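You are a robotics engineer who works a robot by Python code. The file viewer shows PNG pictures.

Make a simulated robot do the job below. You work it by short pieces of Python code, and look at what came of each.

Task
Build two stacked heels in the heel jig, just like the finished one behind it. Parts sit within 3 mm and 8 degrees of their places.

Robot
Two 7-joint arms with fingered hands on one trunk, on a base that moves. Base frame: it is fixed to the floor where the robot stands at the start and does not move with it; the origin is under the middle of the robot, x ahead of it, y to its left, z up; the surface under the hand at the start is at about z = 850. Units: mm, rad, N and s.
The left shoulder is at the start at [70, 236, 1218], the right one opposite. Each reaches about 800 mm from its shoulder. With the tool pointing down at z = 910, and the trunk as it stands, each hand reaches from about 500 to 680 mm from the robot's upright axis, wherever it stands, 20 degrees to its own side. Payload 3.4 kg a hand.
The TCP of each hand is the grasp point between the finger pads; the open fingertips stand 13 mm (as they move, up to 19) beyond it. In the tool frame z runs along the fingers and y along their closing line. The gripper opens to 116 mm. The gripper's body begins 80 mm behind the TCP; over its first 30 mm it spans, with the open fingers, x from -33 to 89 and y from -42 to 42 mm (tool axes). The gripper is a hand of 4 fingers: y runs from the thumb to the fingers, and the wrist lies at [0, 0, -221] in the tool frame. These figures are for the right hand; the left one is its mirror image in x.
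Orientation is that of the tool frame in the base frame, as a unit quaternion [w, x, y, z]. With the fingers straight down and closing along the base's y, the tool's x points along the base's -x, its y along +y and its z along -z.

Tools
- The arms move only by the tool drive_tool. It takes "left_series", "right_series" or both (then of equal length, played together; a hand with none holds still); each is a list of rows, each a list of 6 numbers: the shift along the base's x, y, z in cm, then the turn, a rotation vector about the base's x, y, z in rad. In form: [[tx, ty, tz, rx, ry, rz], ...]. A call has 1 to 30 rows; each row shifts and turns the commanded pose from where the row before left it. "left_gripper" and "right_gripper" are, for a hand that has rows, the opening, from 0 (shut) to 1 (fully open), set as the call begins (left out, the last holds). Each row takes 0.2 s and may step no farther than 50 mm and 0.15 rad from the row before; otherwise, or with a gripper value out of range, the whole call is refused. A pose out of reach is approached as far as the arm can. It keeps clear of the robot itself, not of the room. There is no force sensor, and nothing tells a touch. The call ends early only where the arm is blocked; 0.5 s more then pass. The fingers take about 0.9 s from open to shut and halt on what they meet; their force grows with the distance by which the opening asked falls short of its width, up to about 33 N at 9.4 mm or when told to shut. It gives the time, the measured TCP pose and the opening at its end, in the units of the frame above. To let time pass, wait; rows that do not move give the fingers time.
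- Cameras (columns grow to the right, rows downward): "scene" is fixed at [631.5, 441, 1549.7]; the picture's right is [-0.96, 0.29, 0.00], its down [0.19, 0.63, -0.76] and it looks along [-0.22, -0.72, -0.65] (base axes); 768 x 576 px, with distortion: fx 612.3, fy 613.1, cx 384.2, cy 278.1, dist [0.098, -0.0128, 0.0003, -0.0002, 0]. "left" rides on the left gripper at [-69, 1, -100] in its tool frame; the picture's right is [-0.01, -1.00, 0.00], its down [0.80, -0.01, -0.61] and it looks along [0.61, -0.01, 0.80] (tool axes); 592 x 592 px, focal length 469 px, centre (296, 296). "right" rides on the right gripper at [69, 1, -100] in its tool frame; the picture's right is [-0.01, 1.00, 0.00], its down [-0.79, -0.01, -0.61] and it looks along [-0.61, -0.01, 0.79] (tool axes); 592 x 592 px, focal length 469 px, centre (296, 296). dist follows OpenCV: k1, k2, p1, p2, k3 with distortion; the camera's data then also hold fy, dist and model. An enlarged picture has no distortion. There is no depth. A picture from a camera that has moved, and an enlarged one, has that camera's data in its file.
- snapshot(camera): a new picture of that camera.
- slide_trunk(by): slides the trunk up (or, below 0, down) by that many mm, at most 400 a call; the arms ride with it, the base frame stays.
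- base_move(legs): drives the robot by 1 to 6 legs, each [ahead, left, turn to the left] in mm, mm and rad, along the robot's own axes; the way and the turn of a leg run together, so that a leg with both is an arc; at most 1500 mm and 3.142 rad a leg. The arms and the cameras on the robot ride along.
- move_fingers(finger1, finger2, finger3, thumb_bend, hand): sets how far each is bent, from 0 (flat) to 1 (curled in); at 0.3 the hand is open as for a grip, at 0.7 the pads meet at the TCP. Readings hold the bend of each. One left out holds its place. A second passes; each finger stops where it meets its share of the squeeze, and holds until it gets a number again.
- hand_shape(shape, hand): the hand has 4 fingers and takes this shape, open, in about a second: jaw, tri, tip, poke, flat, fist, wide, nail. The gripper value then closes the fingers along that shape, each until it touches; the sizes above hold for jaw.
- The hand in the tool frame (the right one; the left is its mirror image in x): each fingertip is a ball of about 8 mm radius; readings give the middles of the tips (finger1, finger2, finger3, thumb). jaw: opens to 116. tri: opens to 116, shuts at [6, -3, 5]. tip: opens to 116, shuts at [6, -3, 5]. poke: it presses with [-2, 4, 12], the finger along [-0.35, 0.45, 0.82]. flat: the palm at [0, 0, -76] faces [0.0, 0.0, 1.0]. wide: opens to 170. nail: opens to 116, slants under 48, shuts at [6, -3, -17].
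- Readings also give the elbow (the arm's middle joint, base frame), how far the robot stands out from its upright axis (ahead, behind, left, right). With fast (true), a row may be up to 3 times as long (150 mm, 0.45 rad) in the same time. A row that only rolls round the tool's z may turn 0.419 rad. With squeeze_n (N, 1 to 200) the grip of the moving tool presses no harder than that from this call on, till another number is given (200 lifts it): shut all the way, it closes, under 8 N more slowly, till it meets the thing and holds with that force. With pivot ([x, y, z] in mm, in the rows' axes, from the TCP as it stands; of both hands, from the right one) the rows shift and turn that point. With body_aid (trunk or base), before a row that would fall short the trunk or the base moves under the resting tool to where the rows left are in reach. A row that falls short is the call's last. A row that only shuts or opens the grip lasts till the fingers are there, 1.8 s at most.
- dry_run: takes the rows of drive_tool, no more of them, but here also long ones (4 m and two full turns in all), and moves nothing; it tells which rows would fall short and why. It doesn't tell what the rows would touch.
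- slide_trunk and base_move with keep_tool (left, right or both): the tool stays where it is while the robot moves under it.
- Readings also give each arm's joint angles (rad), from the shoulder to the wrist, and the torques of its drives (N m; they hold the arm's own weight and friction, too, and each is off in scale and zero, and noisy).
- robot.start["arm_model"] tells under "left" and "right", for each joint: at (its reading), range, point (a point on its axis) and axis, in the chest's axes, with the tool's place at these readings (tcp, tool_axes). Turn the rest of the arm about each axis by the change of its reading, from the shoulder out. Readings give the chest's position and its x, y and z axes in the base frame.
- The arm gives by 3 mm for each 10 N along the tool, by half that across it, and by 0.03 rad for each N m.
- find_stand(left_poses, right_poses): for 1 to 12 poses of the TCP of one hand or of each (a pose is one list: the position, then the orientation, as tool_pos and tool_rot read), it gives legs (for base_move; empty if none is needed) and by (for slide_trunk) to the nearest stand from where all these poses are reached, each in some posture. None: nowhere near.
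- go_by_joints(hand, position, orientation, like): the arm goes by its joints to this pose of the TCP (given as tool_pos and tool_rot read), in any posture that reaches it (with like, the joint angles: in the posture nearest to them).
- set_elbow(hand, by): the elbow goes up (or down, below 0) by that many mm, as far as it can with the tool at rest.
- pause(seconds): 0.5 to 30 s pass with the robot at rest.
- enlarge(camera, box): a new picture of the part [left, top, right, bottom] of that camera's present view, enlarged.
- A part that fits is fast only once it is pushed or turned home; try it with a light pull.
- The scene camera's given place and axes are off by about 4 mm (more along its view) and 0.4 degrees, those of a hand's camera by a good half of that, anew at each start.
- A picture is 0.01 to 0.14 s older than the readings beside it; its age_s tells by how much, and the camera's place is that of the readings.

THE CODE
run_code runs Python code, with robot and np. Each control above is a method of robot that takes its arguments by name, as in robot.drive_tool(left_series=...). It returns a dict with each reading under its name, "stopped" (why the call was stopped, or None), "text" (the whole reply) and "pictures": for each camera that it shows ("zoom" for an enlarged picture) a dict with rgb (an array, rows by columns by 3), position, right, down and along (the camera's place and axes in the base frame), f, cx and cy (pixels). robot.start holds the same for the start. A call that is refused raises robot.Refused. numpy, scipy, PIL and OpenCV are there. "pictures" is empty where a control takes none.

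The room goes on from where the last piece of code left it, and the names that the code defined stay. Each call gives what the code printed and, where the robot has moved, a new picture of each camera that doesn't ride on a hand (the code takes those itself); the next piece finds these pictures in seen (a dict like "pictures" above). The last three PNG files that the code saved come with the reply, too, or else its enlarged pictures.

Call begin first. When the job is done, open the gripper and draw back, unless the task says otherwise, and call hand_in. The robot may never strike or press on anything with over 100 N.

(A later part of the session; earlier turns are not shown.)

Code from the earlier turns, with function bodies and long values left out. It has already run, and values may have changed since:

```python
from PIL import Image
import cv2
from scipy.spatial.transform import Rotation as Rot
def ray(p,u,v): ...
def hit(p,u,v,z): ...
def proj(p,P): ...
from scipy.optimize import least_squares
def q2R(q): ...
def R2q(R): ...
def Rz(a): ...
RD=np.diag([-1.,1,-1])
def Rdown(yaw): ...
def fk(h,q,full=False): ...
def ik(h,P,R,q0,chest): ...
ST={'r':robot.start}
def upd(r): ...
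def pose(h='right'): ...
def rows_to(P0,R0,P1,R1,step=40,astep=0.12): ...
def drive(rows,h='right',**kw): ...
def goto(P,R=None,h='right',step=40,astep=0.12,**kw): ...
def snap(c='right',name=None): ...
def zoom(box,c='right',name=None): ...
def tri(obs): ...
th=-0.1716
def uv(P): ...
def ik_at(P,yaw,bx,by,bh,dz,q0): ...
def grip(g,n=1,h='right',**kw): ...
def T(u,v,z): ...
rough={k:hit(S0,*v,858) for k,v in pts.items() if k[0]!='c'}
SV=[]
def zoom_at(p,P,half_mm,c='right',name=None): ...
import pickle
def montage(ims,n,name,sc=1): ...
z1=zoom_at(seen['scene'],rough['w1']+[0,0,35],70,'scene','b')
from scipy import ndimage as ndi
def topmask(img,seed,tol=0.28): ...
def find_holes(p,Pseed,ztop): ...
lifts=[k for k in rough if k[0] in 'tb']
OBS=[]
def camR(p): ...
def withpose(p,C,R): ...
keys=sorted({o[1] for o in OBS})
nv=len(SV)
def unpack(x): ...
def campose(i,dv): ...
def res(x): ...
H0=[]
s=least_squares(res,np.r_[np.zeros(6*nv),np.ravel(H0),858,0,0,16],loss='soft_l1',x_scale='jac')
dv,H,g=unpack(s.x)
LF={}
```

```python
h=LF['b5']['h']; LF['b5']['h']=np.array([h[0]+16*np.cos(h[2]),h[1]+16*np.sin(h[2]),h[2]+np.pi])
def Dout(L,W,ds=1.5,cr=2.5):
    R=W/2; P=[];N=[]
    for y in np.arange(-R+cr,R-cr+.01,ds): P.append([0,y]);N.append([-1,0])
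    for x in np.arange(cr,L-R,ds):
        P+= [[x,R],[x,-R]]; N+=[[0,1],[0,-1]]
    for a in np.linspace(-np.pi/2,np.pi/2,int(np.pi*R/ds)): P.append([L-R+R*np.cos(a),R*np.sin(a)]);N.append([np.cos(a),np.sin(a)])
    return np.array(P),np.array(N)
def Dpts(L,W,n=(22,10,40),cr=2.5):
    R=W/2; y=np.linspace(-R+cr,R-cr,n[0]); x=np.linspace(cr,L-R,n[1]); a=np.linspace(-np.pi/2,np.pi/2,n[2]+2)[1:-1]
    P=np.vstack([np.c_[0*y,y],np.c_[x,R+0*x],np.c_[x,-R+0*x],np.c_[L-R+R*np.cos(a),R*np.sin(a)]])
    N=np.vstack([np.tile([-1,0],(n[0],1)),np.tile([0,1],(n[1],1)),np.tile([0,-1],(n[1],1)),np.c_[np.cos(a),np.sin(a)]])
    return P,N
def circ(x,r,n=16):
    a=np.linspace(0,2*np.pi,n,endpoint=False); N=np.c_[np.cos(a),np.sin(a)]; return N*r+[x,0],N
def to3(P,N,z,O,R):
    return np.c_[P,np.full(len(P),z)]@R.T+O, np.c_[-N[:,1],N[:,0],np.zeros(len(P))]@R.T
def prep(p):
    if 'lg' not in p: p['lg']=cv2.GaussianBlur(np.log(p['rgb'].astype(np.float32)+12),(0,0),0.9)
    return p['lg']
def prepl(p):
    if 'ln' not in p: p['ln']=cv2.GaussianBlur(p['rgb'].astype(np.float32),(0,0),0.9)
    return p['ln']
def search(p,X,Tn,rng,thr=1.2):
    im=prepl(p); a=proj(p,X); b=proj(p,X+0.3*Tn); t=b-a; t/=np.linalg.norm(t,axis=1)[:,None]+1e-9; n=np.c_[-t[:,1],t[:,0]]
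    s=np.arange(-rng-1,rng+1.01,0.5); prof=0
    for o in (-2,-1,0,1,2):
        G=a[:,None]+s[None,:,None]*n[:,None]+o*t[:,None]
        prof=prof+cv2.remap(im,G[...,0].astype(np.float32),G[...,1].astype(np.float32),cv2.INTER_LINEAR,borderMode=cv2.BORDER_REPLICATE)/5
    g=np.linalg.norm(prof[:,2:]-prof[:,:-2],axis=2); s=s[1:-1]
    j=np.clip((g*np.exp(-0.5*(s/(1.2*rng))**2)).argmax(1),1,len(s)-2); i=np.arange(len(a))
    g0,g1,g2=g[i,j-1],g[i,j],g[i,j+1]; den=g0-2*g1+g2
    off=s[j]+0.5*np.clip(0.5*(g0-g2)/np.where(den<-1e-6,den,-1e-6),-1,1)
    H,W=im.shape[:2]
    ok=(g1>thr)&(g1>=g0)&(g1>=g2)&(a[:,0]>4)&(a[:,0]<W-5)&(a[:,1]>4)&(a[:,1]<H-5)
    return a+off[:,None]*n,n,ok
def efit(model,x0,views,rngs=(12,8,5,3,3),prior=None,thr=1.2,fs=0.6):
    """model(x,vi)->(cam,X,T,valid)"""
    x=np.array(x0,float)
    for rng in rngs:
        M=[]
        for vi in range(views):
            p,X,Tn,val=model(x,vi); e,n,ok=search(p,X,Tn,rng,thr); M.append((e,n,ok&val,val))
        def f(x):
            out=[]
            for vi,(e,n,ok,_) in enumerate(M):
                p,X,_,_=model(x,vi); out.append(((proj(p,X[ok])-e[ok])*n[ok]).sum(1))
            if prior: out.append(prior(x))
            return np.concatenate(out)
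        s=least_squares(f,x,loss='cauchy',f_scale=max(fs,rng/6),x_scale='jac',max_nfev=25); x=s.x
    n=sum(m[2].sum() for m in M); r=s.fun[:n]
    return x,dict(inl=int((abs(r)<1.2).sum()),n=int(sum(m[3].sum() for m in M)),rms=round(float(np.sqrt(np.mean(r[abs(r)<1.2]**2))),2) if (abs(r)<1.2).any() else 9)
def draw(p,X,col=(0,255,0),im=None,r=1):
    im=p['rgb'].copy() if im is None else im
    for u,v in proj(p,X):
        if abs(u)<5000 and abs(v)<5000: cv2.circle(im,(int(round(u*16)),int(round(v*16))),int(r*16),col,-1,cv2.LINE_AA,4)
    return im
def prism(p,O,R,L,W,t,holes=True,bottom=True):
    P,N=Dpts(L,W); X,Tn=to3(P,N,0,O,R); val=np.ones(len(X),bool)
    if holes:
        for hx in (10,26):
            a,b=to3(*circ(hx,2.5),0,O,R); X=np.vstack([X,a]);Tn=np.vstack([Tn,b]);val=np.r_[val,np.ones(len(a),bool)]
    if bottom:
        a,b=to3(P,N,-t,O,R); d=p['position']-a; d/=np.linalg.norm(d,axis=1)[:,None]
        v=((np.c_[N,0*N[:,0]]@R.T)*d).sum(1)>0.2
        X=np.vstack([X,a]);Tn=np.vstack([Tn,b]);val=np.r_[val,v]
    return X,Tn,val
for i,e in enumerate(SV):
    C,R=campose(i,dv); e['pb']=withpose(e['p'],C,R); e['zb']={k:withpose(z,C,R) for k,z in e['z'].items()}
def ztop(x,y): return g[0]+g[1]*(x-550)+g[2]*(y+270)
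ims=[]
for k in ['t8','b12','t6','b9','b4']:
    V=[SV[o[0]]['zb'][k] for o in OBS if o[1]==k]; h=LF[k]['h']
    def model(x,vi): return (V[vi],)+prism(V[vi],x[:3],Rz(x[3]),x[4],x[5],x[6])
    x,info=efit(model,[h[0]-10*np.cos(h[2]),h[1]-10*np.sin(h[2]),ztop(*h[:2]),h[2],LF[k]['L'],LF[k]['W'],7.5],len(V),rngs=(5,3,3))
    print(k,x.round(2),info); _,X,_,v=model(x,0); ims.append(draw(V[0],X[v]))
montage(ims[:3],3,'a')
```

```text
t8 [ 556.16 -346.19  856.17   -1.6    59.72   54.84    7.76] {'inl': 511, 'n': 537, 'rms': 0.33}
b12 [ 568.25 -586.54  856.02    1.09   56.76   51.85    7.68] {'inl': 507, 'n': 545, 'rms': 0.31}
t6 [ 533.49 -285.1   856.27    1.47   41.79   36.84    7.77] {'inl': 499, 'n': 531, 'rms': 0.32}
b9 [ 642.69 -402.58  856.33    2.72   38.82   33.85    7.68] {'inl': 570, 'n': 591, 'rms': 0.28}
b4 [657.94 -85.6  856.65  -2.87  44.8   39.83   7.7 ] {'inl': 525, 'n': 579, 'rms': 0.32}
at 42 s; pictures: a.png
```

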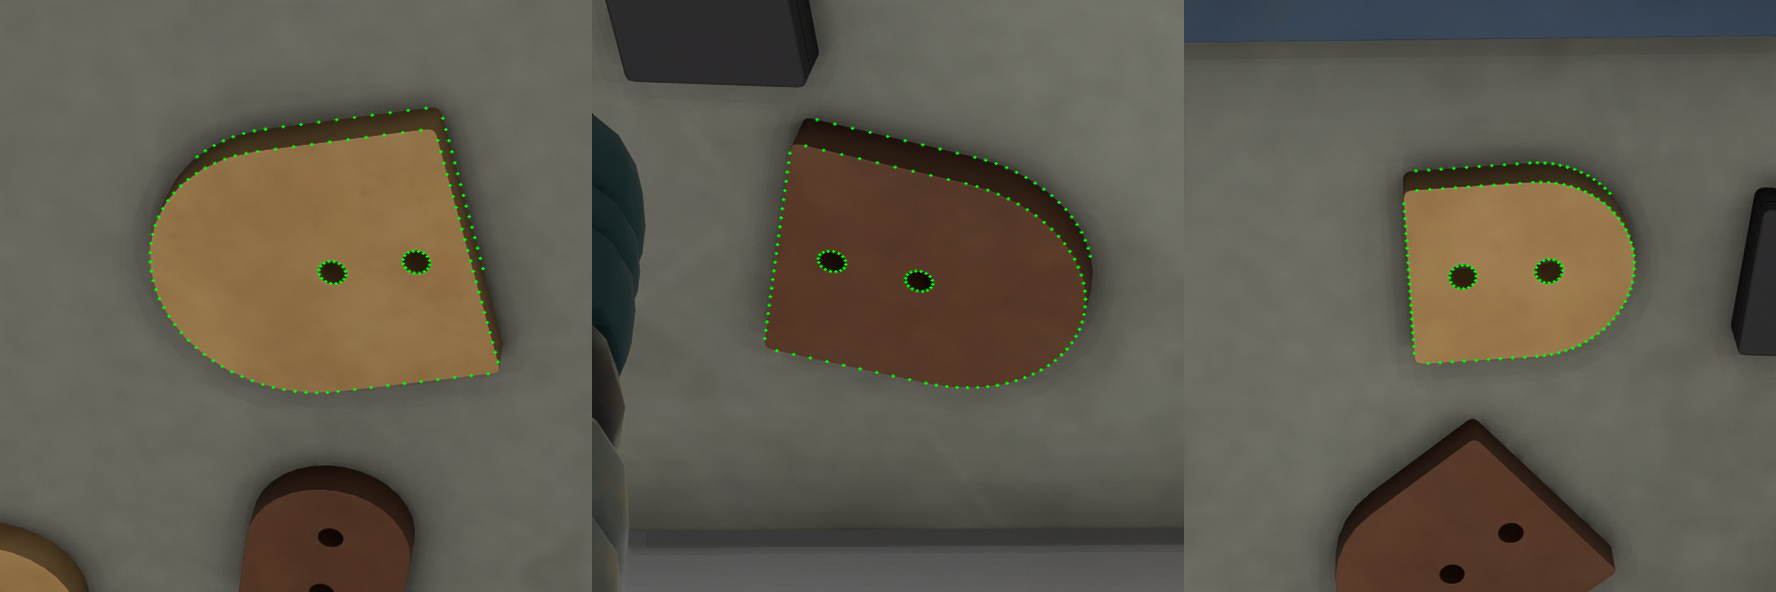

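```python
ims=[]
# caps
e=SV[0]['zb']['k1']; A=hit(e,260,205,859);B=hit(e,236,348,859); print(A,B)
PT={}
def fitD(k,V,x0,rngs=(12,8,5,3,3),holes=False):
    def model(x,vi): return (V[vi],)+prism(V[vi],x[:3],Rz(x[3]),x[4],x[5],x[6],holes=holes)
    x,info=efit(model,x0,len(V),rngs=rngs); print(k,x.round(2),info)
    for vi in range(min(2,len(V))):
        _,X,_,v=model(x,vi); ims.append(draw(V[vi],X[v]))
    return x
def init(A,B,sgn=1):
    O=(A+B)/2; d=A-B; return list(O)+[np.arctan2(d[1],d[0])-np.pi/2]
V=[e['zb']['k1'] for e in SV if 'k1' in e['zb']]
PT['k1']=fitD('k1',V,init(A,B)+[36,31,10],rngs=(6,4,3,3))
e=SV[8]['zb']['w1']; A=hit(e,240,360,859);B=hit(e,390,369,859); print(A,B)
V=[e['zb']['w1'] for e in SV if 'w1' in e['zb']]
PT['w1']=fitD('w1',V,init(A,B)+[63,58,10],rngs=(6,4,3,3))
for a,b in [((292,409),(355,407)),((294,451),(343,447))]:
    X,er=tri([(SV[8]['zb']['w1'],a),(SV[9]['zb']['w1'],b)]); print(X,er,(X-PT['w1'][:3])@Rz(PT['w1'][3]))
print(tri([(SV[9]['zb']['w1'],(355,407)),(z1,(357,191))]))
montage(ims,2,'a')
```

```text
[ 529.56080753 -219.76593876  859.        ] [ 559.13253485 -225.76345854  859.        ]
k1 [ 544.95 -222.82  857.54    1.36   35.75   30.8     9.03] {'inl': 390, 'n': 423, 'rms': 0.31}
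[ 571.69275732 -112.51075434  859.        ] [585.72152209 -55.86207315 859.        ]
w1 [577.83 -84.04 860.49  -3.39  62.98  57.99  10.16] {'inl': 186, 'n': 211, 'rms': 0.32}
[551.94714049 -77.70255986 930.67793526] [array([ 0. , -0.2]), array([-0. ,  0.2])] [26.64394252  0.09547028 70.19135781]
[568.26159841 -81.58698128 929.32290235] [array([ 0. , -1.2]), array([0. , 1.2])] [ 9.8742772  -0.07362303 68.8363249 ]
(array([552.35002973, -79.55512713, 933.58540062]), [array([-4.1,  7.5]), array([9.3, 5.9])])
at 42 s; pictures: a.png
```

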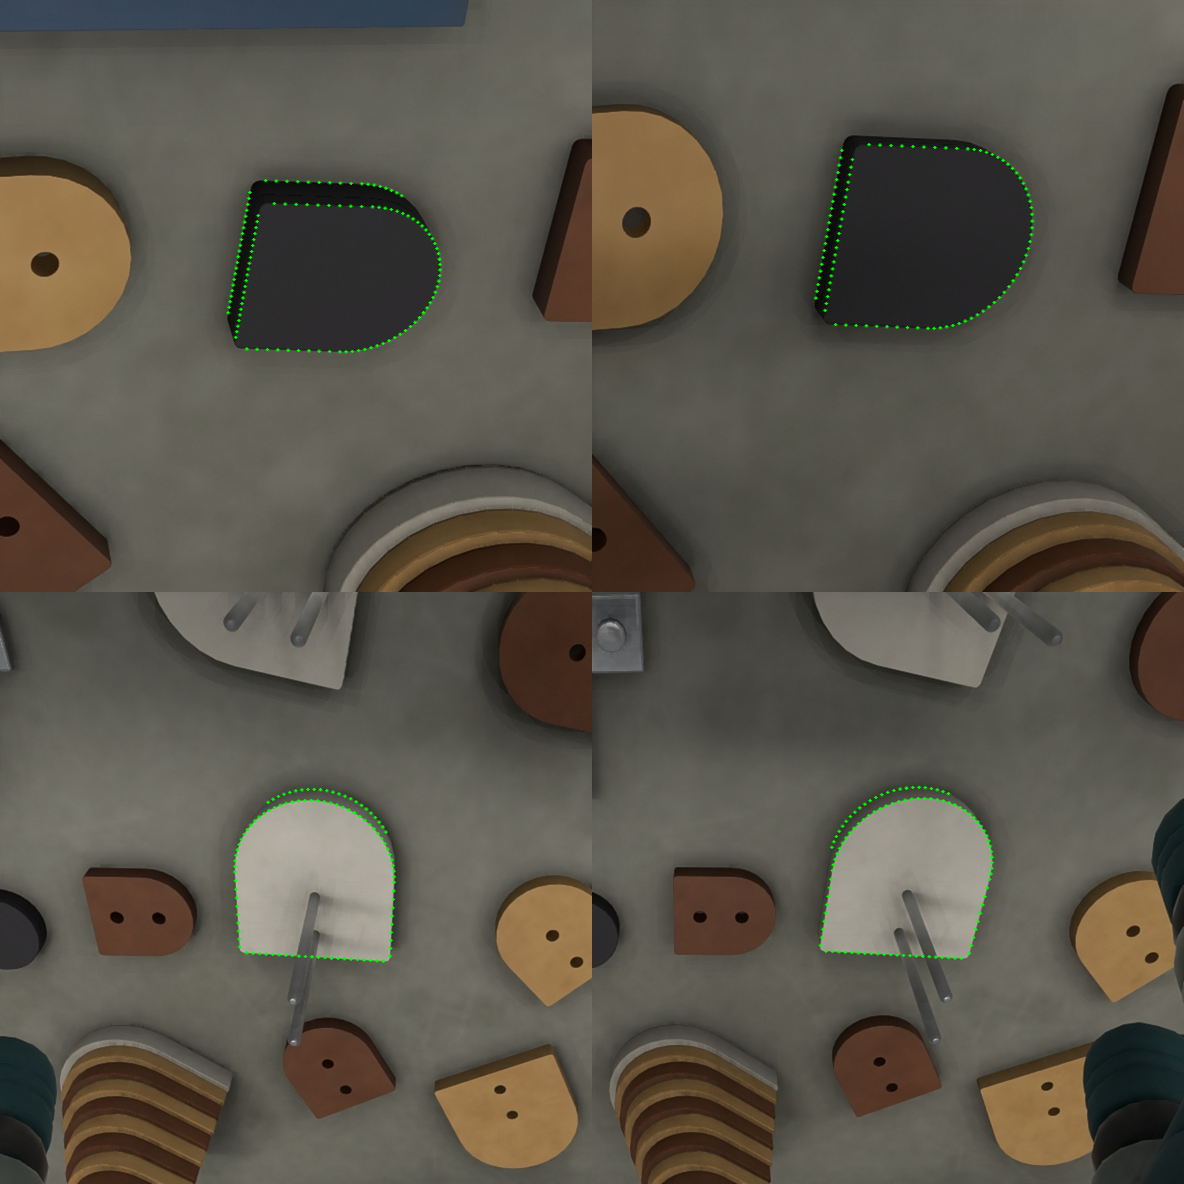

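```python
ims=[]
def pocket(p,O,R,L,W,t):
    P,N=Dpts(L,W,cr=4); X,Tn=to3(P,N,0,O,R); val=np.ones(len(X),bool)
    a,b=to3(P,N,-t,O,R); d=p['position']-a; d/=np.linalg.norm(d,axis=1)[:,None]
    v=((np.c_[N,0*N[:,0]]@R.T)*d).sum(1)<-0.15
    return np.vstack([X,a]),np.vstack([Tn,b]),np.r_[val,v]
X,er=tri([(SV[0]['pb'],(437,38)),(SV[9]['pb'],(184,42))]);print(X,er)
X2,er=tri([(SV[0]['pb'],(334,39)),(SV[9]['pb'],(81,43))]);print(X2,er)
for k in ['p1','p2']:
    V=[e['zb'][k] for e in SV if k in e['zb']]
    O=(X+X2)/2+(0 if k=='p1' else T(0,-120,0))
    def model(x,vi): return (V[vi],)+pocket(V[vi],x[:3],Rz(x[3]),x[4],x[5],x[6])
    x,info=efit(model,np.r_[O,th,65,60,4],len(V),rngs=(20,12,8,5,3,2)); print(k,x.round(3),info,uv(x[:3])); PT[k]=x
    for vi in range(2):
        _,Xx,_,v=model(x,vi); ims.append(draw(V[vi],Xx[v]))
montage(ims,2,'a')
z=zoom([330,300,420,365],'scene','b')
```

```text
[ 418.07447788 -192.63849823  862.95353812] [array([-0. ,  0.2]), array([-0. , -0.2])]
[ 408.00582714 -249.93044297  863.59435064] [array([-0.,  0.]), array([-0., -0.])]
p1 [ 4.12778e+02 -2.22168e+02  8.62335e+02 -1.67000e-01  6.35300e+01
  5.97940e+01 -1.10000e-02] {'inl': 156, 'n': 242, 'rms': 0.42} [ 444.7 -148.4  862.3]
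p2 [ 3.9305e+02 -3.3980e+02  8.6129e+02 -1.6700e-01  6.3686e+01  5.8784e+01
  1.2000e-02] {'inl': 211, 'n': 242, 'rms': 0.37} [ 445.3 -267.7  861.3]
at 42 s; pictures: a.png, b.png
```

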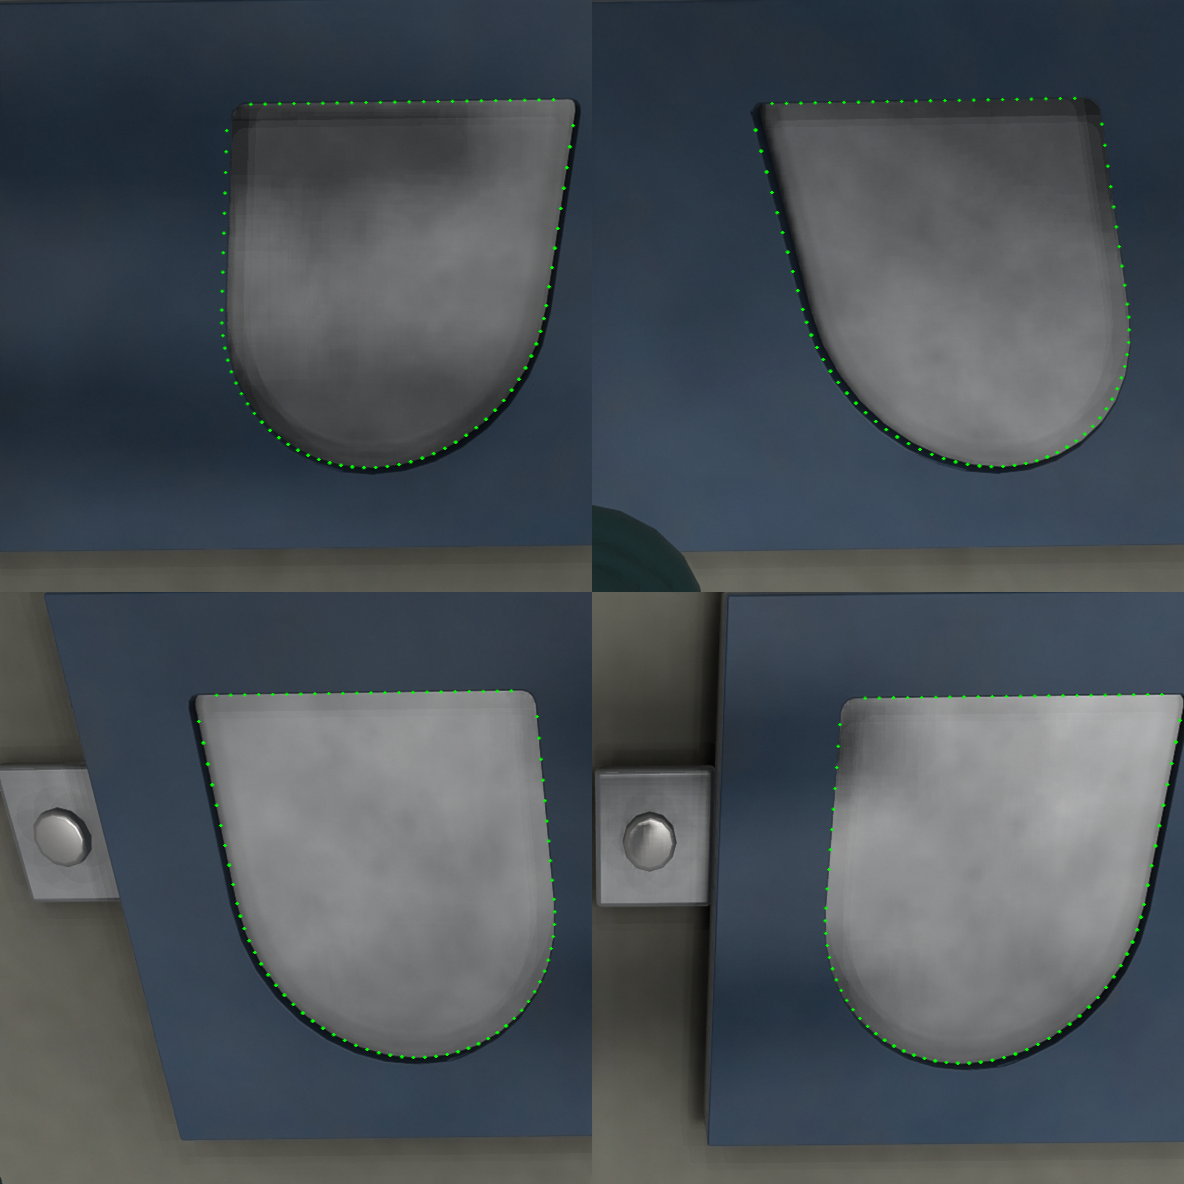

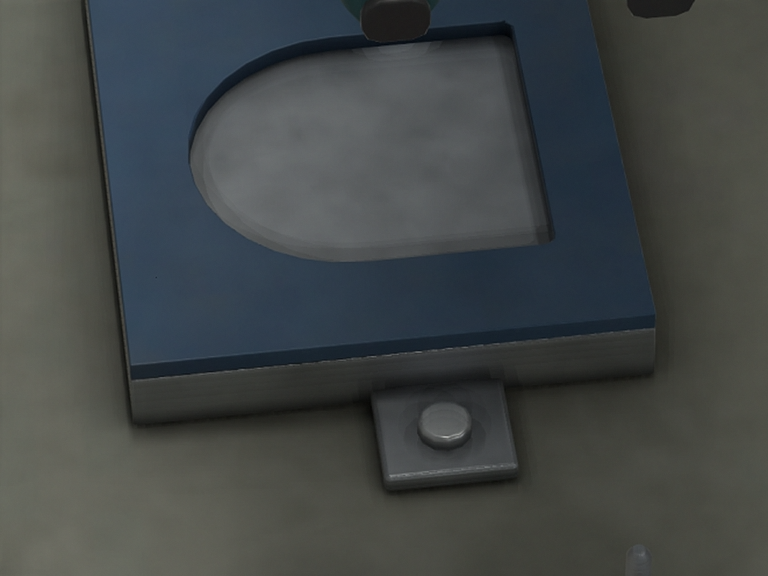

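```python
ims=[]
def pocket(p,O,R,L,W,t=3):
    P,N=Dpts(L,W,cr=4); X,Tn=to3(P,N,0,O,R)
    a,b=to3(P,N,-t,O,R); d=p['position']-a; d/=np.linalg.norm(d,axis=1)[:,None]
    dn=((np.c_[N,0*N[:,0]]@R.T)*d).sum(1)
    return np.vstack([X,a]),np.vstack([Tn,b]),np.r_[dn>0.0,dn<-0.05]
V=[(k,e['zb'][k]) for k in ('p1','p2') for e in SV if k in e['zb']]
def model(x,vi):
    k,p=V[vi]; O=x[:3]+(Rz(x[3])@[0,-x[6],0] if k=='p2' else 0)
    return (p,)+pocket(p,O,Rz(x[3]),x[4],x[5])
x,info=efit(model,[412.5,-221.5,861.4,-0.167,65,60,120],len(V),rngs=(5,3,3,2)); print(x.round(3),info)
JIG=x
for vi in (0,3):
    p,Xx,_,v=model(x,vi); ims.append(draw(p,Xx[v]))
# sample
e=SV[6]['zb']['sample']; zc=848.4+12+64+9
A=hit(e,352,471,zc);B=hit(e,412,409,zc); print(np.linalg.norm(A-B))
V2=[SV[6]['zb']['sample'],SV[7]['pb'],SV[9]['zb']['sample']]
def model(x,vi): return (V2[vi],)+prism(V2[vi],x[:3],Rz(x[3]),36,31,9,holes=False,bottom=False)
xs,info=efit(model,init(A,B),3,rngs=(5,3,3)); print(xs,info); PT['sample']=xs
for p in (SV[6]['zb']['sample'],SV[9]['zb']['sample']):
    im=p['rgb'].copy()
    for j in range(10):
        z=xs[2]-(0 if j==9 else 9+8*(8-j)); X,_,_=prism(p,np.r_[xs[:2],z],Rz(xs[3]),63-3*j,58-3*j,8,False,False)
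        P,N=Dpts(63-3*j,58-3*j); d=p['position']-X; v=((np.c_[N,0*N[:,0]]@Rz(xs[3]).T)*d).sum(1)>0
        draw(p,X[v],im=im,r=0.7)
    ims.append(im)
montage(ims,2,'a')
```

```text
[ 4.12671e+02 -2.21506e+02  8.63773e+02 -1.67000e-01  6.42290e+01
  5.92510e+01  1.19894e+02] {'inl': 280, 'n': 321, 'rms': 0.31}
29.93124808734112
[ 655.87008926 -157.86457766  934.17199937   -2.39094895] {'inl': 213, 'n': 246, 'rms': 0.46}
at 42 s; pictures: a.png
```

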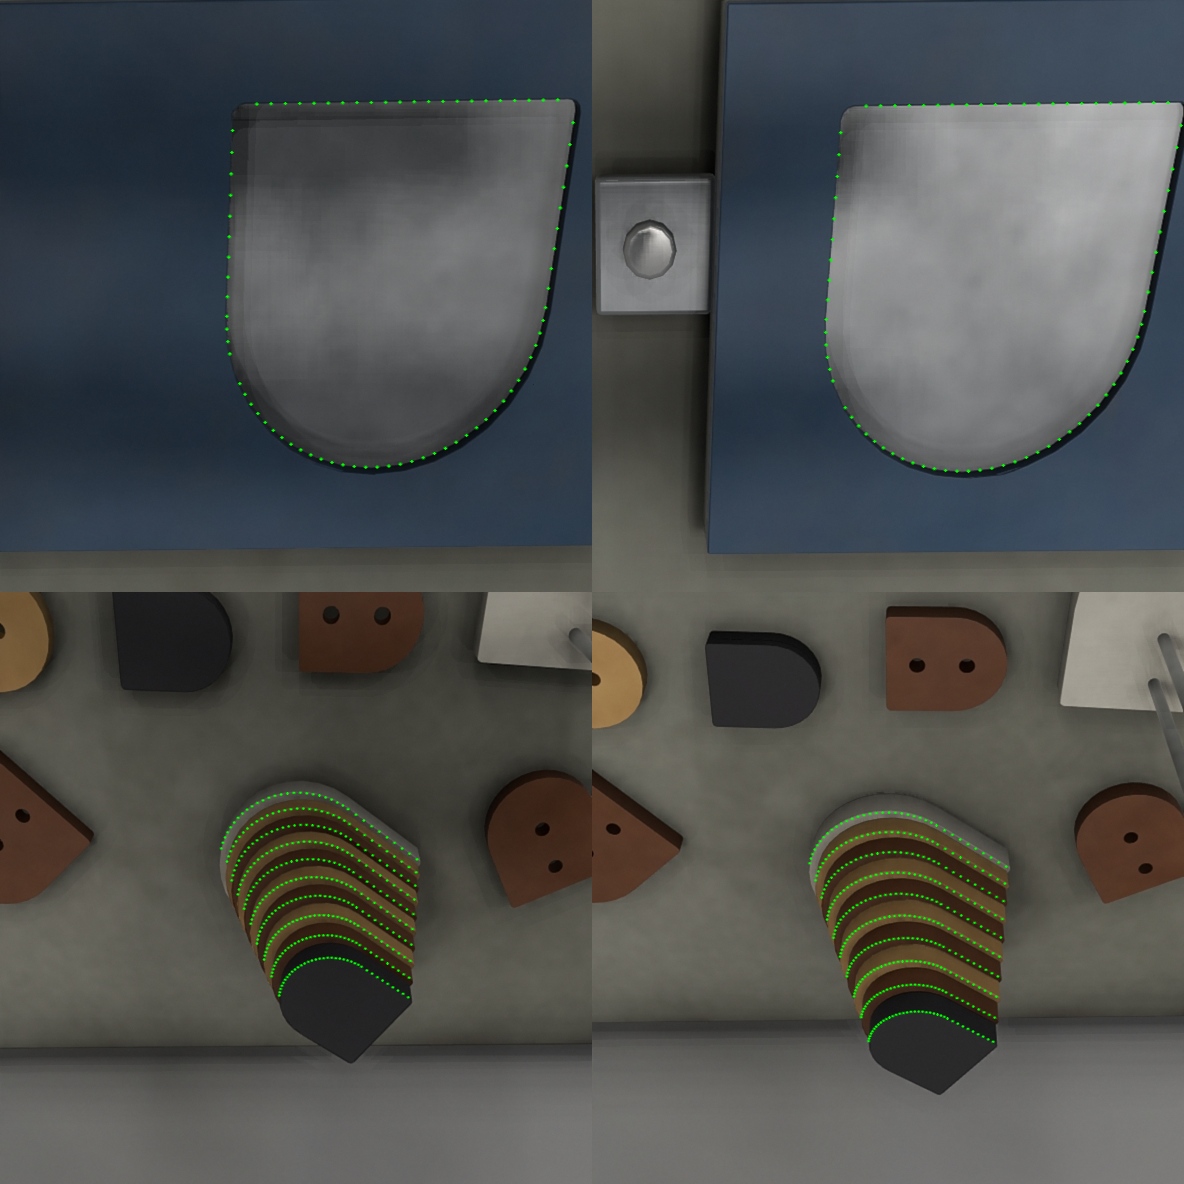

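```python
r=goto(T(520,-200,1060),Rdown(th))
def fingers(**kw): return upd(robot.move_fingers(hand='right',**kw))
ims=[];im2=[]
for b in [0.15,0.0,0.85,1.0]:
    r=fingers(finger2=b,finger3=b)
    print(b,r['right_fingertips'],r['right_bend'],r['right_gripper_width'])
    ims.append(snap()['rgb']); im2.append(zoom_at(snap('scene'),pose()[0]+[0,0,100],160,'scene')['rgb'])
montage(ims,4,'a',0.7); montage(im2,2,'b')
print(r['text'])
```

```text
0.15 [[19.1, 65.9, 4.5], [-19.1, 79.7, -2.8], [-18.4, -78.5, -2.0], [19.1, -65.3, 3.5]] [0.3, 0.15, 0.15, 0.31] 117.0
0.0 [[19.1, 65.9, 4.5], [-18.8, 91.7, -11.2], [-19.0, -92.0, -10.7], [19.1, -65.3, 3.5]] [0.3, 0.0, 0.0, 0.31] 117.0
0.85 [[19.1, 65.9, 4.5], [-18.9, 29.9, 11.0], [-18.1, -30.5, 11.4], [19.1, -65.3, 3.5]] [0.3, 0.54, 0.53, 0.31] 117.0
1.0 [[19.1, 65.9, 4.5], [-18.6, 6.2, 3.6], [-18.6, -5.1, 4.2], [19.1, -65.3, 3.5]] [0.3, 0.71, 0.71, 0.31] 117.0
t: 48.9
left_tool_pos: [301.5, 345.1, 1162.0]
left_tool_rot: [0.161, -0.092, 0.983, 0.017]
left_gripper_width: 115.7
left_shape: jaw
left_bend: [0.3, 0.3, 0.3, 0.3]
left_fingertips: [[-19.6, 65.2, 4.8], [19.1, 65.9, 4.5], [19.1, -66.3, 5.3], [-19.5, -65.3, 4.9]]
left_joint angles: [2.002, 1.663, -1.257, 2.512, -1.236, 1.822, -0.682]
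left_joint torques: [3.86, -3.72, 2.8, -1.34, -0.04, -0.12, 0.14]
left_elbow: [25.2, 507.2, 1227.0]
right_tool_pos: [480.1, -291.3, 1060.9]
right_tool_rot: [0.0, 0.084, 0.996, -0.001]
right_gripper_width: 117.0
right_shape: fingers
right_bend: [0.3, 0.71, 0.71, 0.31]
right_fingertips: [[19.1, 65.9, 4.5], [-18.6, 6.2, 3.6], [-18.6, -5.1, 4.2], [19.1, -65.3, 3.5]]
right_joint angles: [2.442, 1.525, -2.236, 2.15, -1.429, 1.723, 2.548]
right_joint torques: [6.28, -6.23, 5.35, -0.53, -0.05, 0.0, 0.03]
right_elbow: [251.0, -489.0, 1235.3]
trunk travel left (down, up): [-725.0, 215.0]
robot x, y, heading: [56.7, -11.6, 0.178]
stands out: [417.0, 263.0, 577.0, 574.0]
chest position: [54.8, -8.5, 1216.5]
chest axes: [[0.9829, 0.184, -0.0013], [-0.184, 0.9829, 0.0001], [0.0013, 0.0001, 1.0]]
at 49 s; pictures: scene, a.png, b.png
```

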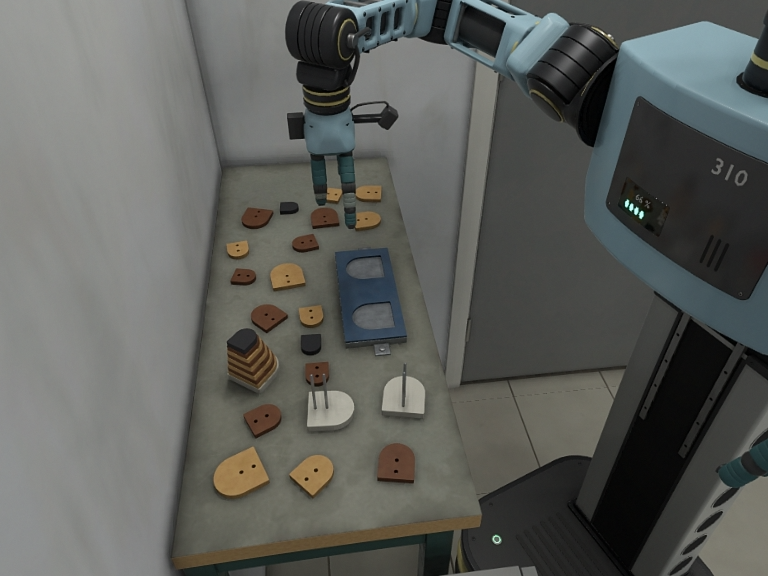

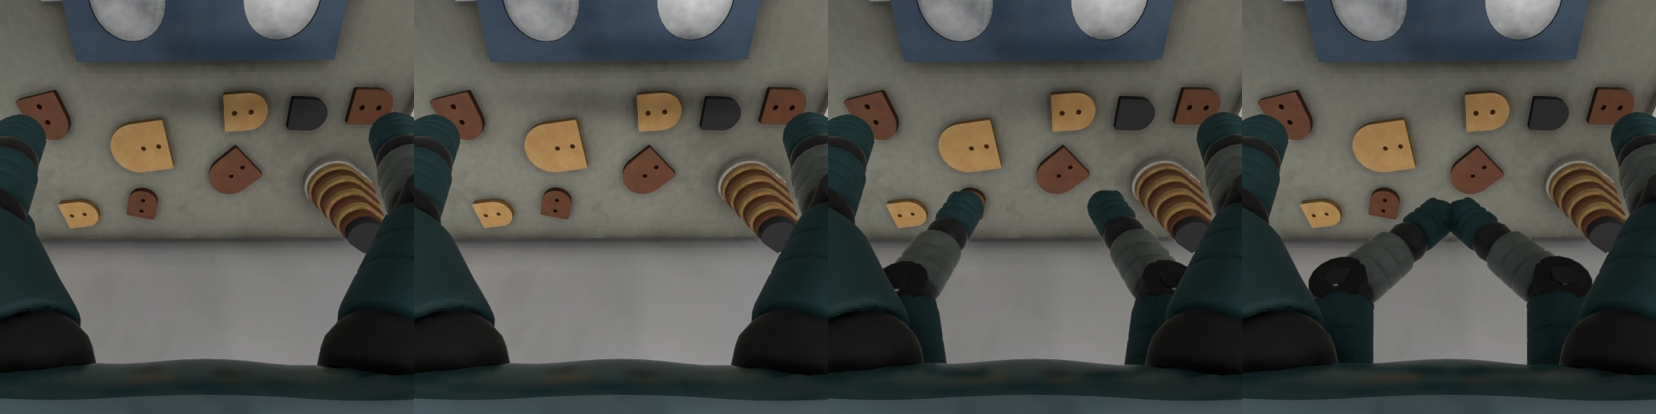

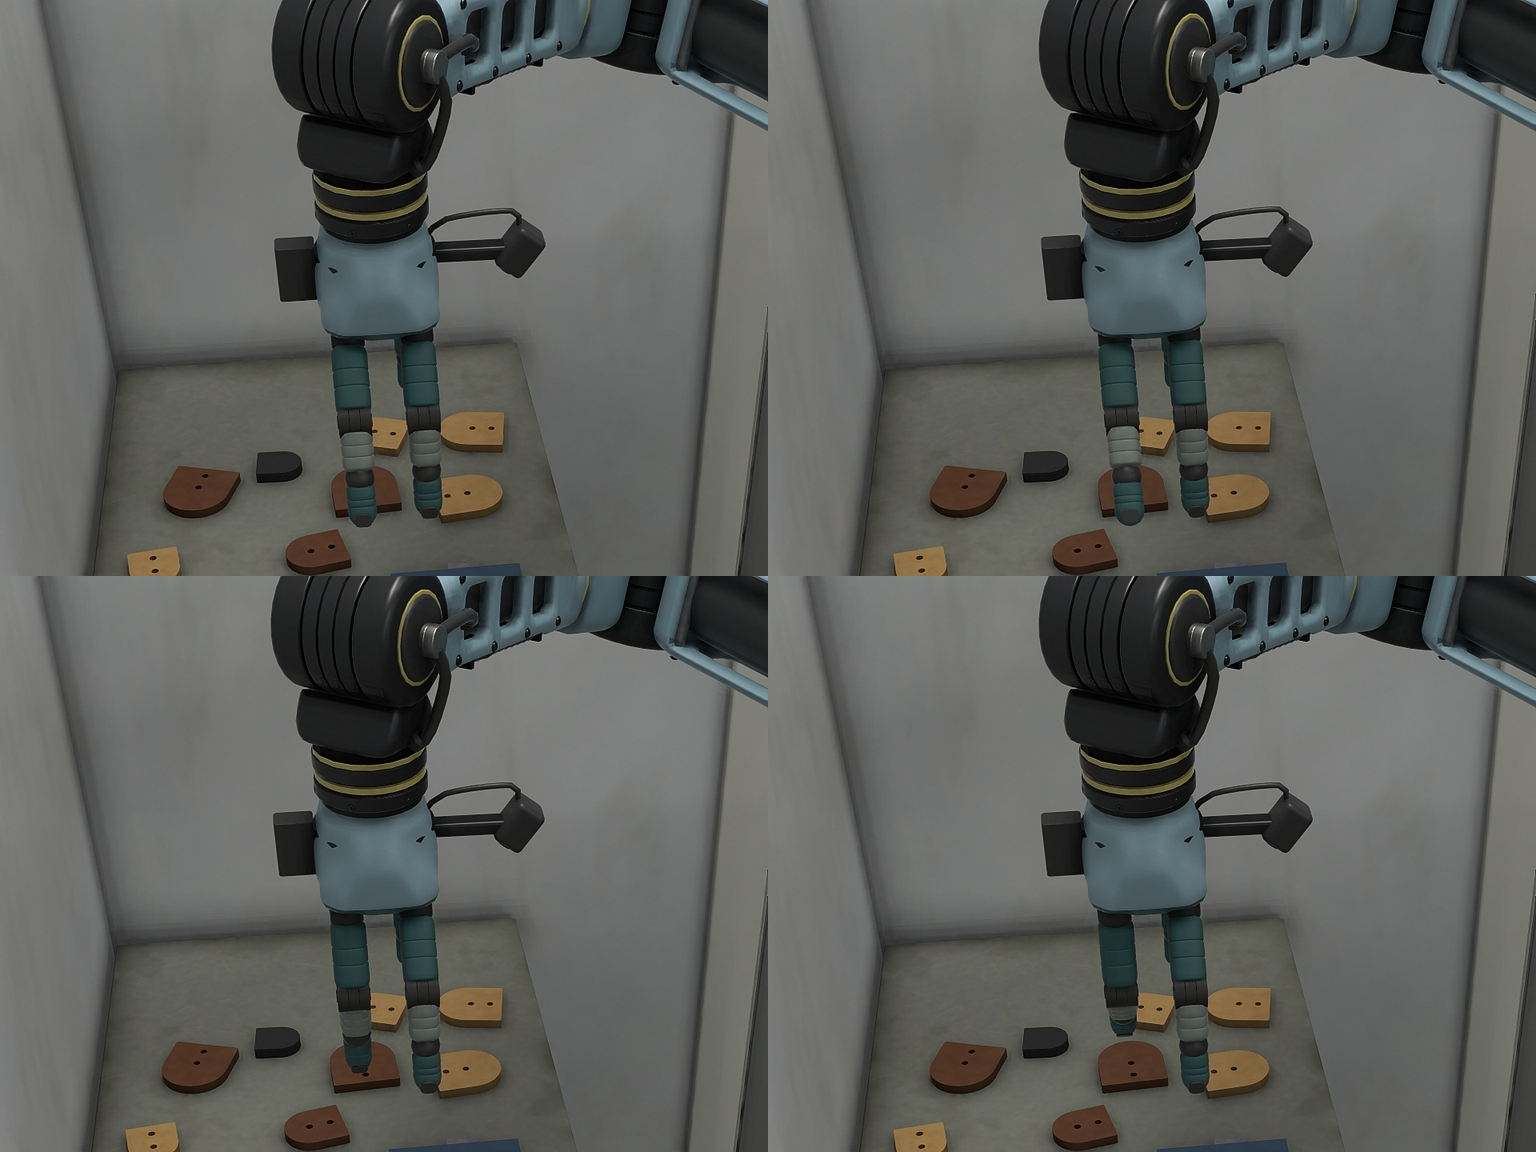

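```python
upd(robot.hand_shape(shape='jaw',hand='right'))
CMD={'P':pose()[0],'R':pose()[1],'yaw':th}
def rv(R): return Rot.from_matrix(R).as_rotvec()
def Rv(v): return Rot.from_rotvec(v).as_matrix()
def yaw_of(R): 
    M=R@RD; return np.arctan2(M[1,0]-M[0,1],M[0,0]+M[1,1])
def wrap(a): return (a+np.pi)%(2*np.pi)-np.pi
def plan(P,yaw=None,tilt=None,step=40,astep=0.12,P0=None,R0=None,y0=None):
    P0=CMD['P'] if P0 is None else P0; R0=CMD['R'] if R0 is None else R0; y0=CMD['yaw'] if y0 is None else y0
    yaw=y0 if yaw is None else yaw
    t0=rv(R0@Rdown(y0).T); t1=np.zeros(3) if tilt is None else np.array(tilt,float)
    P=np.array(P,float); n=int(max(1,np.ceil(np.linalg.norm(P-P0)/step),np.ceil((abs(yaw-y0)+np.linalg.norm(t1-t0))/astep)))
    rows=[];Rp=R0
    for i in range(1,n+1):
        s=i/n; Rn=Rv(t0+s*(t1-t0))@Rdown(y0+s*(yaw-y0)); rows.append(list(map(float,np.r_[(P-P0)/n/10,rv(Rn@Rp.T)]))); Rp=Rn
    return rows,Rp,yaw
def go(P,yaw=None,tilt=None,step=40,astep=0.12,check=True,**kw):
    rows,R,yaw=plan(P,yaw,tilt,step,astep)
    if check and len(rows)>1:
        for i in range(0,1):
            rr=rows if len(rows)<=30 else [list(np.array(a)+np.array(b)) for a,b in zip(rows[0::2],rows[1::2]+[[0]*6])][:30]
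            t=robot.dry_run(right_series=[list(map(float,a)) for a in rr])['text']
            if 'every row is in reach' not in t: raise RuntimeError(t)
    r=drive(rows,**kw); CMD.update(P=np.array(P,float),R=R,yaw=yaw)
    Pm,Rm=pose(); e=Pm-CMD['P']
    if r['stopped'] or 'out of reach' in r['text'] or np.linalg.norm(e)>8:
        print(r['text']); CMD.update(P=Pm,R=Rm,yaw=yaw+wrap(yaw_of(Rm)-yaw)); raise RuntimeError('move fell short')
    return r
def err():
    Pm,Rm=pose(); return (Pm-CMD['P']).round(1),(rv(Rm@CMD['R'].T)*1000).round(0)
for k in LF:
    h=LF[k]['h']; L=round(LF[k]['L']/3)*3
    PT[k]=np.array([h[0]-10*np.cos(h[2]),h[1]-10*np.sin(h[2]),ztop(*h[:2]),h[2],L,L-5,8])
CV=[]
def calview():
    p=snap(); ent={'p':p,'z':{},'pose':pose(),'q':ST['r']['right_joint angles'],'cmd':dict(CMD)}
    for k in lifts:
        P=rough[k]; a,b=proj(p,P)[0]
        if 50<a<542 and 40<b<420 and (b<130 or 140<a<452) and (P-p['position'])@p['along']>0:
            ent['z'][k]=zoom_at(p,P,50)
    CV.append(ent); print(CMD['P'].round(),round(CMD['yaw']-th,2),err(),ent['q'],list(ent['z']))
for (u,v,z,y,t) in [(540,-300,1010,0,(0,0,0)),(560,-400,1010,1.57,(0,0,0)),(560,-400,1000,1.57,(0.3,0,0)),(590,-400,1010,3.14,(0,0,0)),(590,-400,1000,3.14,(0,-0.3,0)),(570,-300,1010,4.71,(0,0,0)),(570,-330,1000,4.71,(-0.3,0,0))]:
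    go(T(u,v,z),th+y,Rz(th)@t); calview()
montage([e['p']['rgb'] for e in CV],4,'a',0.7)
```

```text
[ 481. -388. 1010.] 0.0 (array([-2.7,  1. , -0.9]), array([0., 0., 1.])) [2.194, 1.782, -2.079, 2.046, -1.632, 1.719, 2.215] ['t8', 'b9', 't10', 'b11']
[ 483. -490. 1010.] 1.57 (array([-1.4,  0.2,  1.5]), array([-3.,  0.,  1.])) [2.126, 1.85, -1.955, 1.778, -1.686, 1.749, 0.302] ['t6', 'b7', 't8', 'b11', 't14']
[ 483. -490. 1000.] 1.57 (array([-1.8, -1.3,  2. ]), array([-1.,  2.,  5.])) [2.201, 1.894, -2.018, 1.585, -1.456, 1.702, 0.119] ['b4', 'b5', 't6', 'b7', 't8', 'b11']
[ 513. -495. 1010.] 3.14 (array([-2. , -0.7,  0.7]), array([ 4., -2.,  1.])) [2.07, 1.728, -1.944, 1.641, -1.635, 1.695, -1.29] ['b11', 'b13', 't14']
[ 513. -495. 1000.] 3.14 (array([-2.2, -0.5,  1.7]), array([-2.,  2., -1.])) [2.152, 2.0, -1.977, 1.92, -1.84, 1.485, -1.265] ['b11', 'b13', 't14']
[ 510. -393. 1010.] 4.71 (array([-3.7,  0.4,  2.2]), array([-0., -3.,  1.])) [2.049, 1.677, -1.972, 1.93, -1.592, 1.655, -2.52] ['t8', 'b9', 'b11', 'b12', 'b13', 't14', 't15', 't16']
[ 505. -422. 1000.] 4.71 (array([-5.8,  1. ,  0.7]), array([-2., -3., -0.])) [1.976, 1.602, -1.984, 1.97, -1.817, 1.763, -2.433] ['b11', 'b13', 't15', 't16']
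at 66 s; pictures: scene, a.png
```

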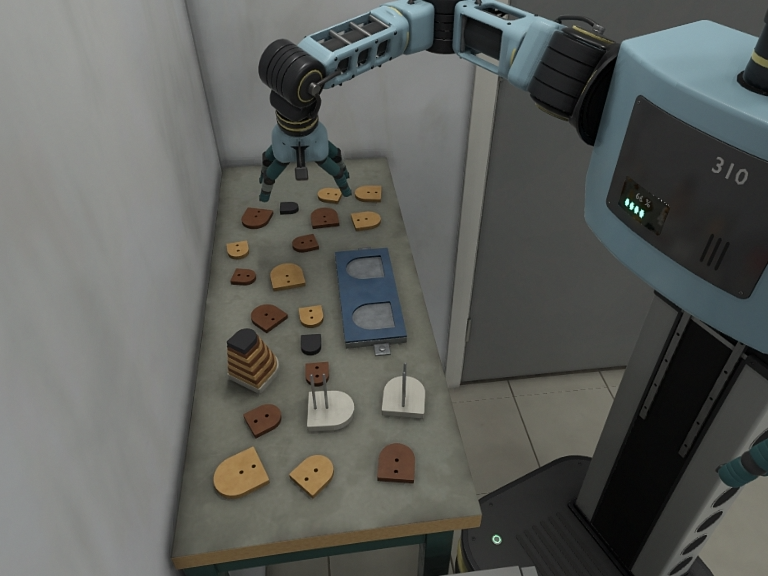

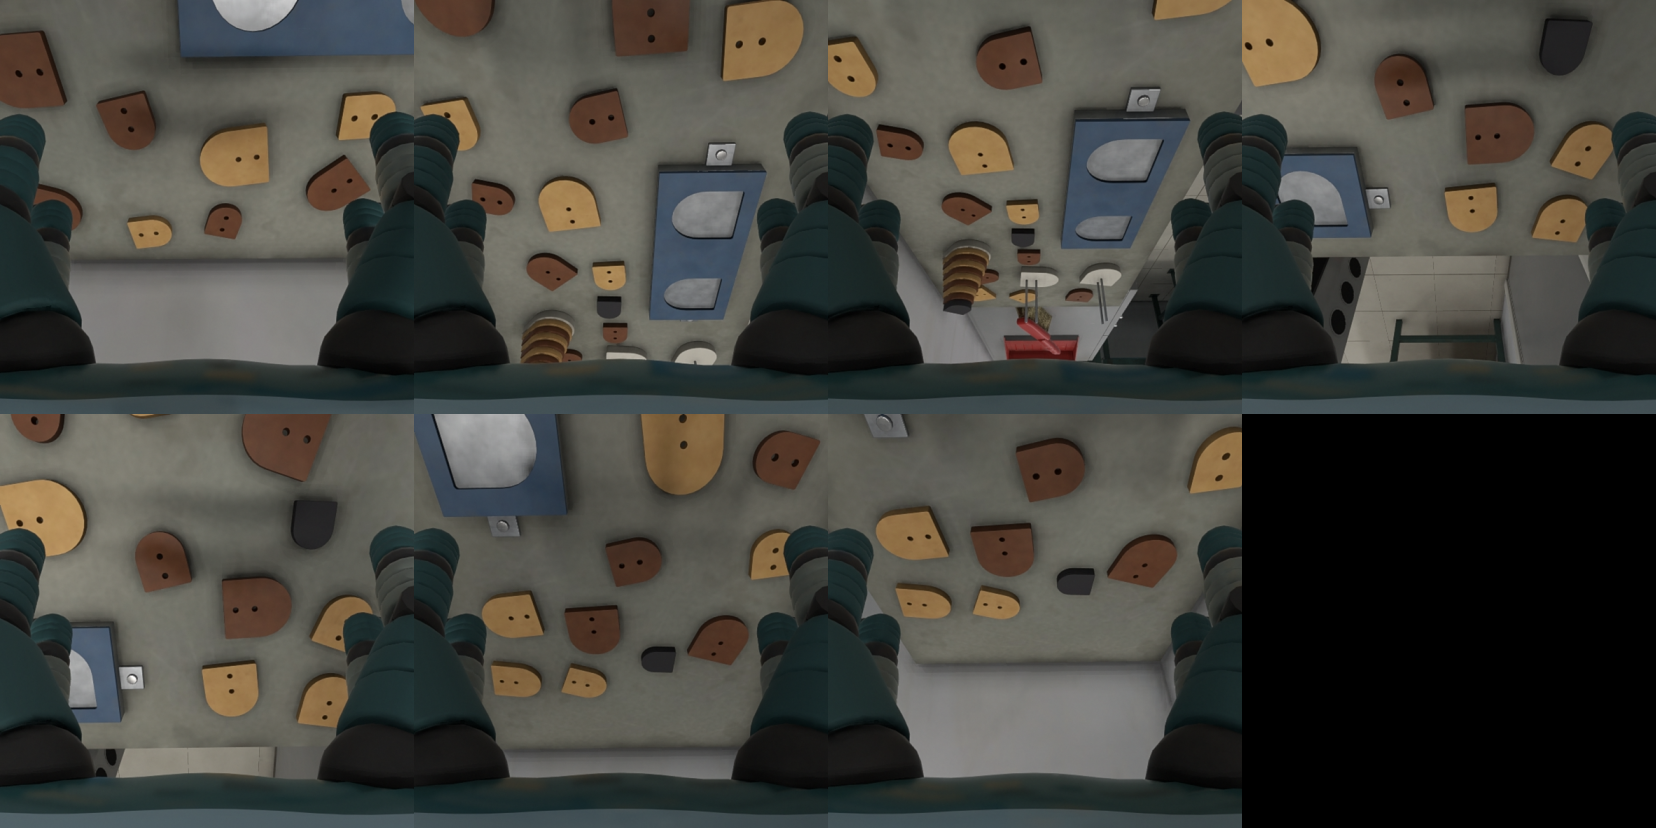

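```python
ALL=SV+CV; OB2=list(OBS)
OB2=[(i,k,z,b,a) if k=='b5' and hit(z,*a,857)[1]>hit(z,*b,857)[1] else (i,k,z,a,b) for i,k,z,a,b in OB2]
for j,e in enumerate(CV):
    for k,z in e['z'].items():
        try: h,cen,f=find_holes(z,rough[k],857)
        except Exception as ex: continue
        if len(h)!=2: continue
        if k in LF:
            d=np.array([np.cos(LF[k]['h'][2]),np.sin(LF[k]['h'][2]),0]); h.sort(key=lambda a:a[1]@d)
        else:
            h.sort(key=lambda a:-np.linalg.norm(a[1]-cen)); LF[k]={'h':np.r_[h[0][1][:2],np.arctan2(*(h[1][1]-h[0][1])[1::-1])],'L':54}
        OB2.append((len(SV)+j,k,z,h[0][0],h[1][0]))
keys=sorted({o[1] for o in OB2}); nv=len(ALL)
def unpack(x): return x[:6*nv].reshape(nv,6),x[6*nv:6*nv+3*len(keys)].reshape(-1,3),x[-10:-6],x[-6:]
def campose(i,dv,m):
    p=ALL[i]['p']; R=camR(p); return p['position']+R@m[:3]+dv[i,:3], Rv(dv[i,3:])@R@Rv(m[3:])
def res(x):
    dv,H,(z0,sx,sy,sp),m=unpack(x); out=[]; cp=[campose(i,dv,m) for i in range(nv)]
    for i,k,z,a,b in OB2:
        q=withpose(z,*cp[i]); h=H[keys.index(k)]
        A=np.array([h[0],h[1],0.]); B=A+sp*np.array([np.cos(h[2]),np.sin(h[2]),0])
        for X in (A,B): X[2]=z0+sx*(X[0]-550)+sy*(X[1]+270)
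        out+=list(((proj(q,[A,B])-[a,b])/0.25).ravel())
    out+=list((dv[:,:3]/0.6).ravel())+list((dv[:,3:]/0.0012).ravel())+[sx/0.001,sy/0.001,(sp-16)/0.005]+list(m[:3]/2.5)+list(m[3:]/0.004)
    return np.array(out)
s=least_squares(res,np.r_[np.zeros(6*nv),np.ravel([LF[k]['h'] for k in keys]),856.4,0,0,16,np.zeros(6)],loss='soft_l1',x_scale='jac')
dv,H,g,MT=unpack(s.x); print(g,MT,np.std(s.fun[:4*len(OB2)])*.25); print(np.c_[dv[:,:3].round(2),(dv[:,3:]*1000).round(1)])
cov=np.linalg.inv(s.jac.T@s.jac); print(np.sqrt(np.diag(cov))[-10:])
offs=[];rots=[]
for i,e in enumerate(ALL):
    C,R=campose(i,dv,MT); Pp,Rr=e['pose']; offs.append(Rr.T@(C-Pp)); rots.append(Rr.T@R)
CT=np.mean(offs,0); RT=Rot.from_matrix(rots).mean().as_matrix(); print(CT,np.std(offs,0),RT.round(4),np.std([rv(r@RT.T) for r in rots],0))
for i,e in enumerate(ALL):
    if 'cmd' in e:
        C,R=campose(i,dv,MT); Rt=R@RT.T; print((C-Rt@CT-e['cmd']['P']).round(1),(rv(Rt@e['cmd']['R'].T)*1000).round(1))
```

```text
[8.57376727e+02 1.26678339e-04 1.36015584e-04 1.59992841e+01] [-0.272614    0.92446598 -1.22967039  0.00184254  0.00137289 -0.00350741] 0.07147469889580443
[[-0.14  0.12  1.07 -1.1  -0.7  -0.1 ]
 [ 0.1   0.63  0.4  -0.3   0.1   0.5 ]
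 [-0.35 -0.69 -1.21  0.6   0.5   0.6 ]
 [-0.06 -0.59  0.18 -0.   -0.7  -0.4 ]
 [ 0.15 -0.5  -0.37 -0.8   0.3   0.2 ]
 [-0.45  0.29  0.04 -0.    0.2   1.7 ]
 [ 0.08  0.06  0.52 -0.2   0.2  -0.2 ]
 [ 0.15 -0.7   0.13 -0.4   0.3  -0.5 ]
 [-0.99  0.26 -0.35 -0.    0.1   0.6 ]
 [ 0.39  0.1  -0.21  1.4   0.4  -0.7 ]
 [ 0.56 -0.31 -0.04  1.   -0.7  -0.3 ]
 [-0.17  0.15 -0.02  0.5   0.9   0.8 ]
 [-0.11  0.03  0.81 -1.   -0.6  -0.4 ]
 [-0.1  -0.12 -1.04 -0.2  -0.8   0.1 ]
 [-0.11  0.24 -0.05  0.4   1.3  -0.5 ]
 [ 0.88  0.28 -1.28  0.2  -0.1  -0.5 ]
 [ 0.15  0.29  0.69 -0.3  -0.3  -0.  ]]
[1.20564743e+00 4.98911452e-04 4.89181516e-04 4.96006030e-03
 2.65644007e-01 7.71844914e-01 9.45431662e-01 5.08992469e-04
 8.76442673e-04 9.79118649e-04]
[  69.35415235    0.12583846 -103.06856798] [0.68104296 0.75454375 0.72792213] [[-5.400e-03 -7.959e-01 -6.054e-01]
 [ 1.000e+00 -3.800e-03 -3.800e-03]
 [ 7.000e-04 -6.054e-01  7.959e-01]] [0.0011628  0.00111493 0.00121922]
[-1.4  1.2 -0.6] [1.2 0.4 2.2]
[-2.7  0.5  1.5] [-2.8 -0.2  1.3]
[-2.4 -0.6  2.6] [0.2 1.4 4.2]
[-1.9 -0.5  0.8] [ 3.4 -0.2 -0.5]
[-2.8 -0.1  1.2] [-2.3  2.5 -1.1]
[-3.7  0.5  1.8] [ 0.  -3.2 -1.4]
[-4.5  0.1  1.8] [-1.8 -2.5 -0.5]
at 66 s; pictures: none, as the robot has not moved
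```

```python
ZT=g[0]; ZTAB=ZT-8
for k,h in zip(keys,H):
    L=round(LF[k]['L']/3)*3
    PT[k]=np.array([h[0]-10*np.cos(h[2]),h[1]-10*np.sin(h[2]),ZT,h[2],L,L-5,8])
def fixcam(p):
    R=camR(p); return withpose(p,p['position']+R@MT[:3],R@Rv(MT[3:]))
def toolcam(p): return withpose(p,CT,RT)
go(T(560,-200,1060),th+1.57)
go(T(560,30,1080),th+1.57)
ims=[];im2=[];FP=[]
r=fingers(finger1=0.2,thumb_bend=0.2,finger2=0.35,finger3=0.35)
for b in [0.4,0.45,0.5,0.55,0.6,0.65]:
    r=fingers(finger2=b,finger3=b)
    print(b,r['right_fingertips'],r['right_bend'])
    zz=zoom([96,150,496,550]); FP.append((b,np.array(r['right_fingertips']),zz))
    if b in(0.45,0.55,0.6):
        ims.append(draw(toolcam(zz),np.array(r['right_fingertips'])[1:3],r=3)); im2.append(zoom_at(snap('scene'),pose()[0]+[0,0,30],75,'scene')['rgb'])
montage(ims,3,'a'); montage(im2,2,'b')
```

```text
0.4 [[18.5, 74.9, 0.5], [-18.3, 51.8, 5.4], [-19.3, -52.3, 4.8], [19.2, -75.1, 0.3]] [0.2, 0.4, 0.4, 0.16]
0.45 [[18.5, 74.9, 0.5], [-18.7, 45.2, 5.6], [-18.4, -44.5, 5.3], [19.2, -75.1, 0.3]] [0.2, 0.45, 0.45, 0.16]
0.5 [[18.5, 74.9, 0.5], [-18.7, 36.4, 4.5], [-19.4, -38.4, 4.7], [19.2, -75.1, 0.3]] [0.2, 0.5, 0.49, 0.16]
0.55 [[18.5, 74.9, 0.5], [-18.7, 30.4, 4.6], [-19.3, -30.5, 5.3], [19.2, -75.1, 0.3]] [0.2, 0.55, 0.55, 0.16]
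0.6 [[18.5, 74.9, 0.5], [-19.2, 22.1, 4.0], [-19.2, -21.6, 5.0], [19.2, -75.1, 0.3]] [0.2, 0.6, 0.6, 0.16]
0.65 [[18.5, 74.9, 0.5], [-19.3, 16.3, 5.0], [-18.9, -15.9, 4.3], [19.2, -75.1, 0.3]] [0.2, 0.65, 0.65, 0.16]
at 81 s; pictures: scene, a.png, b.png
```

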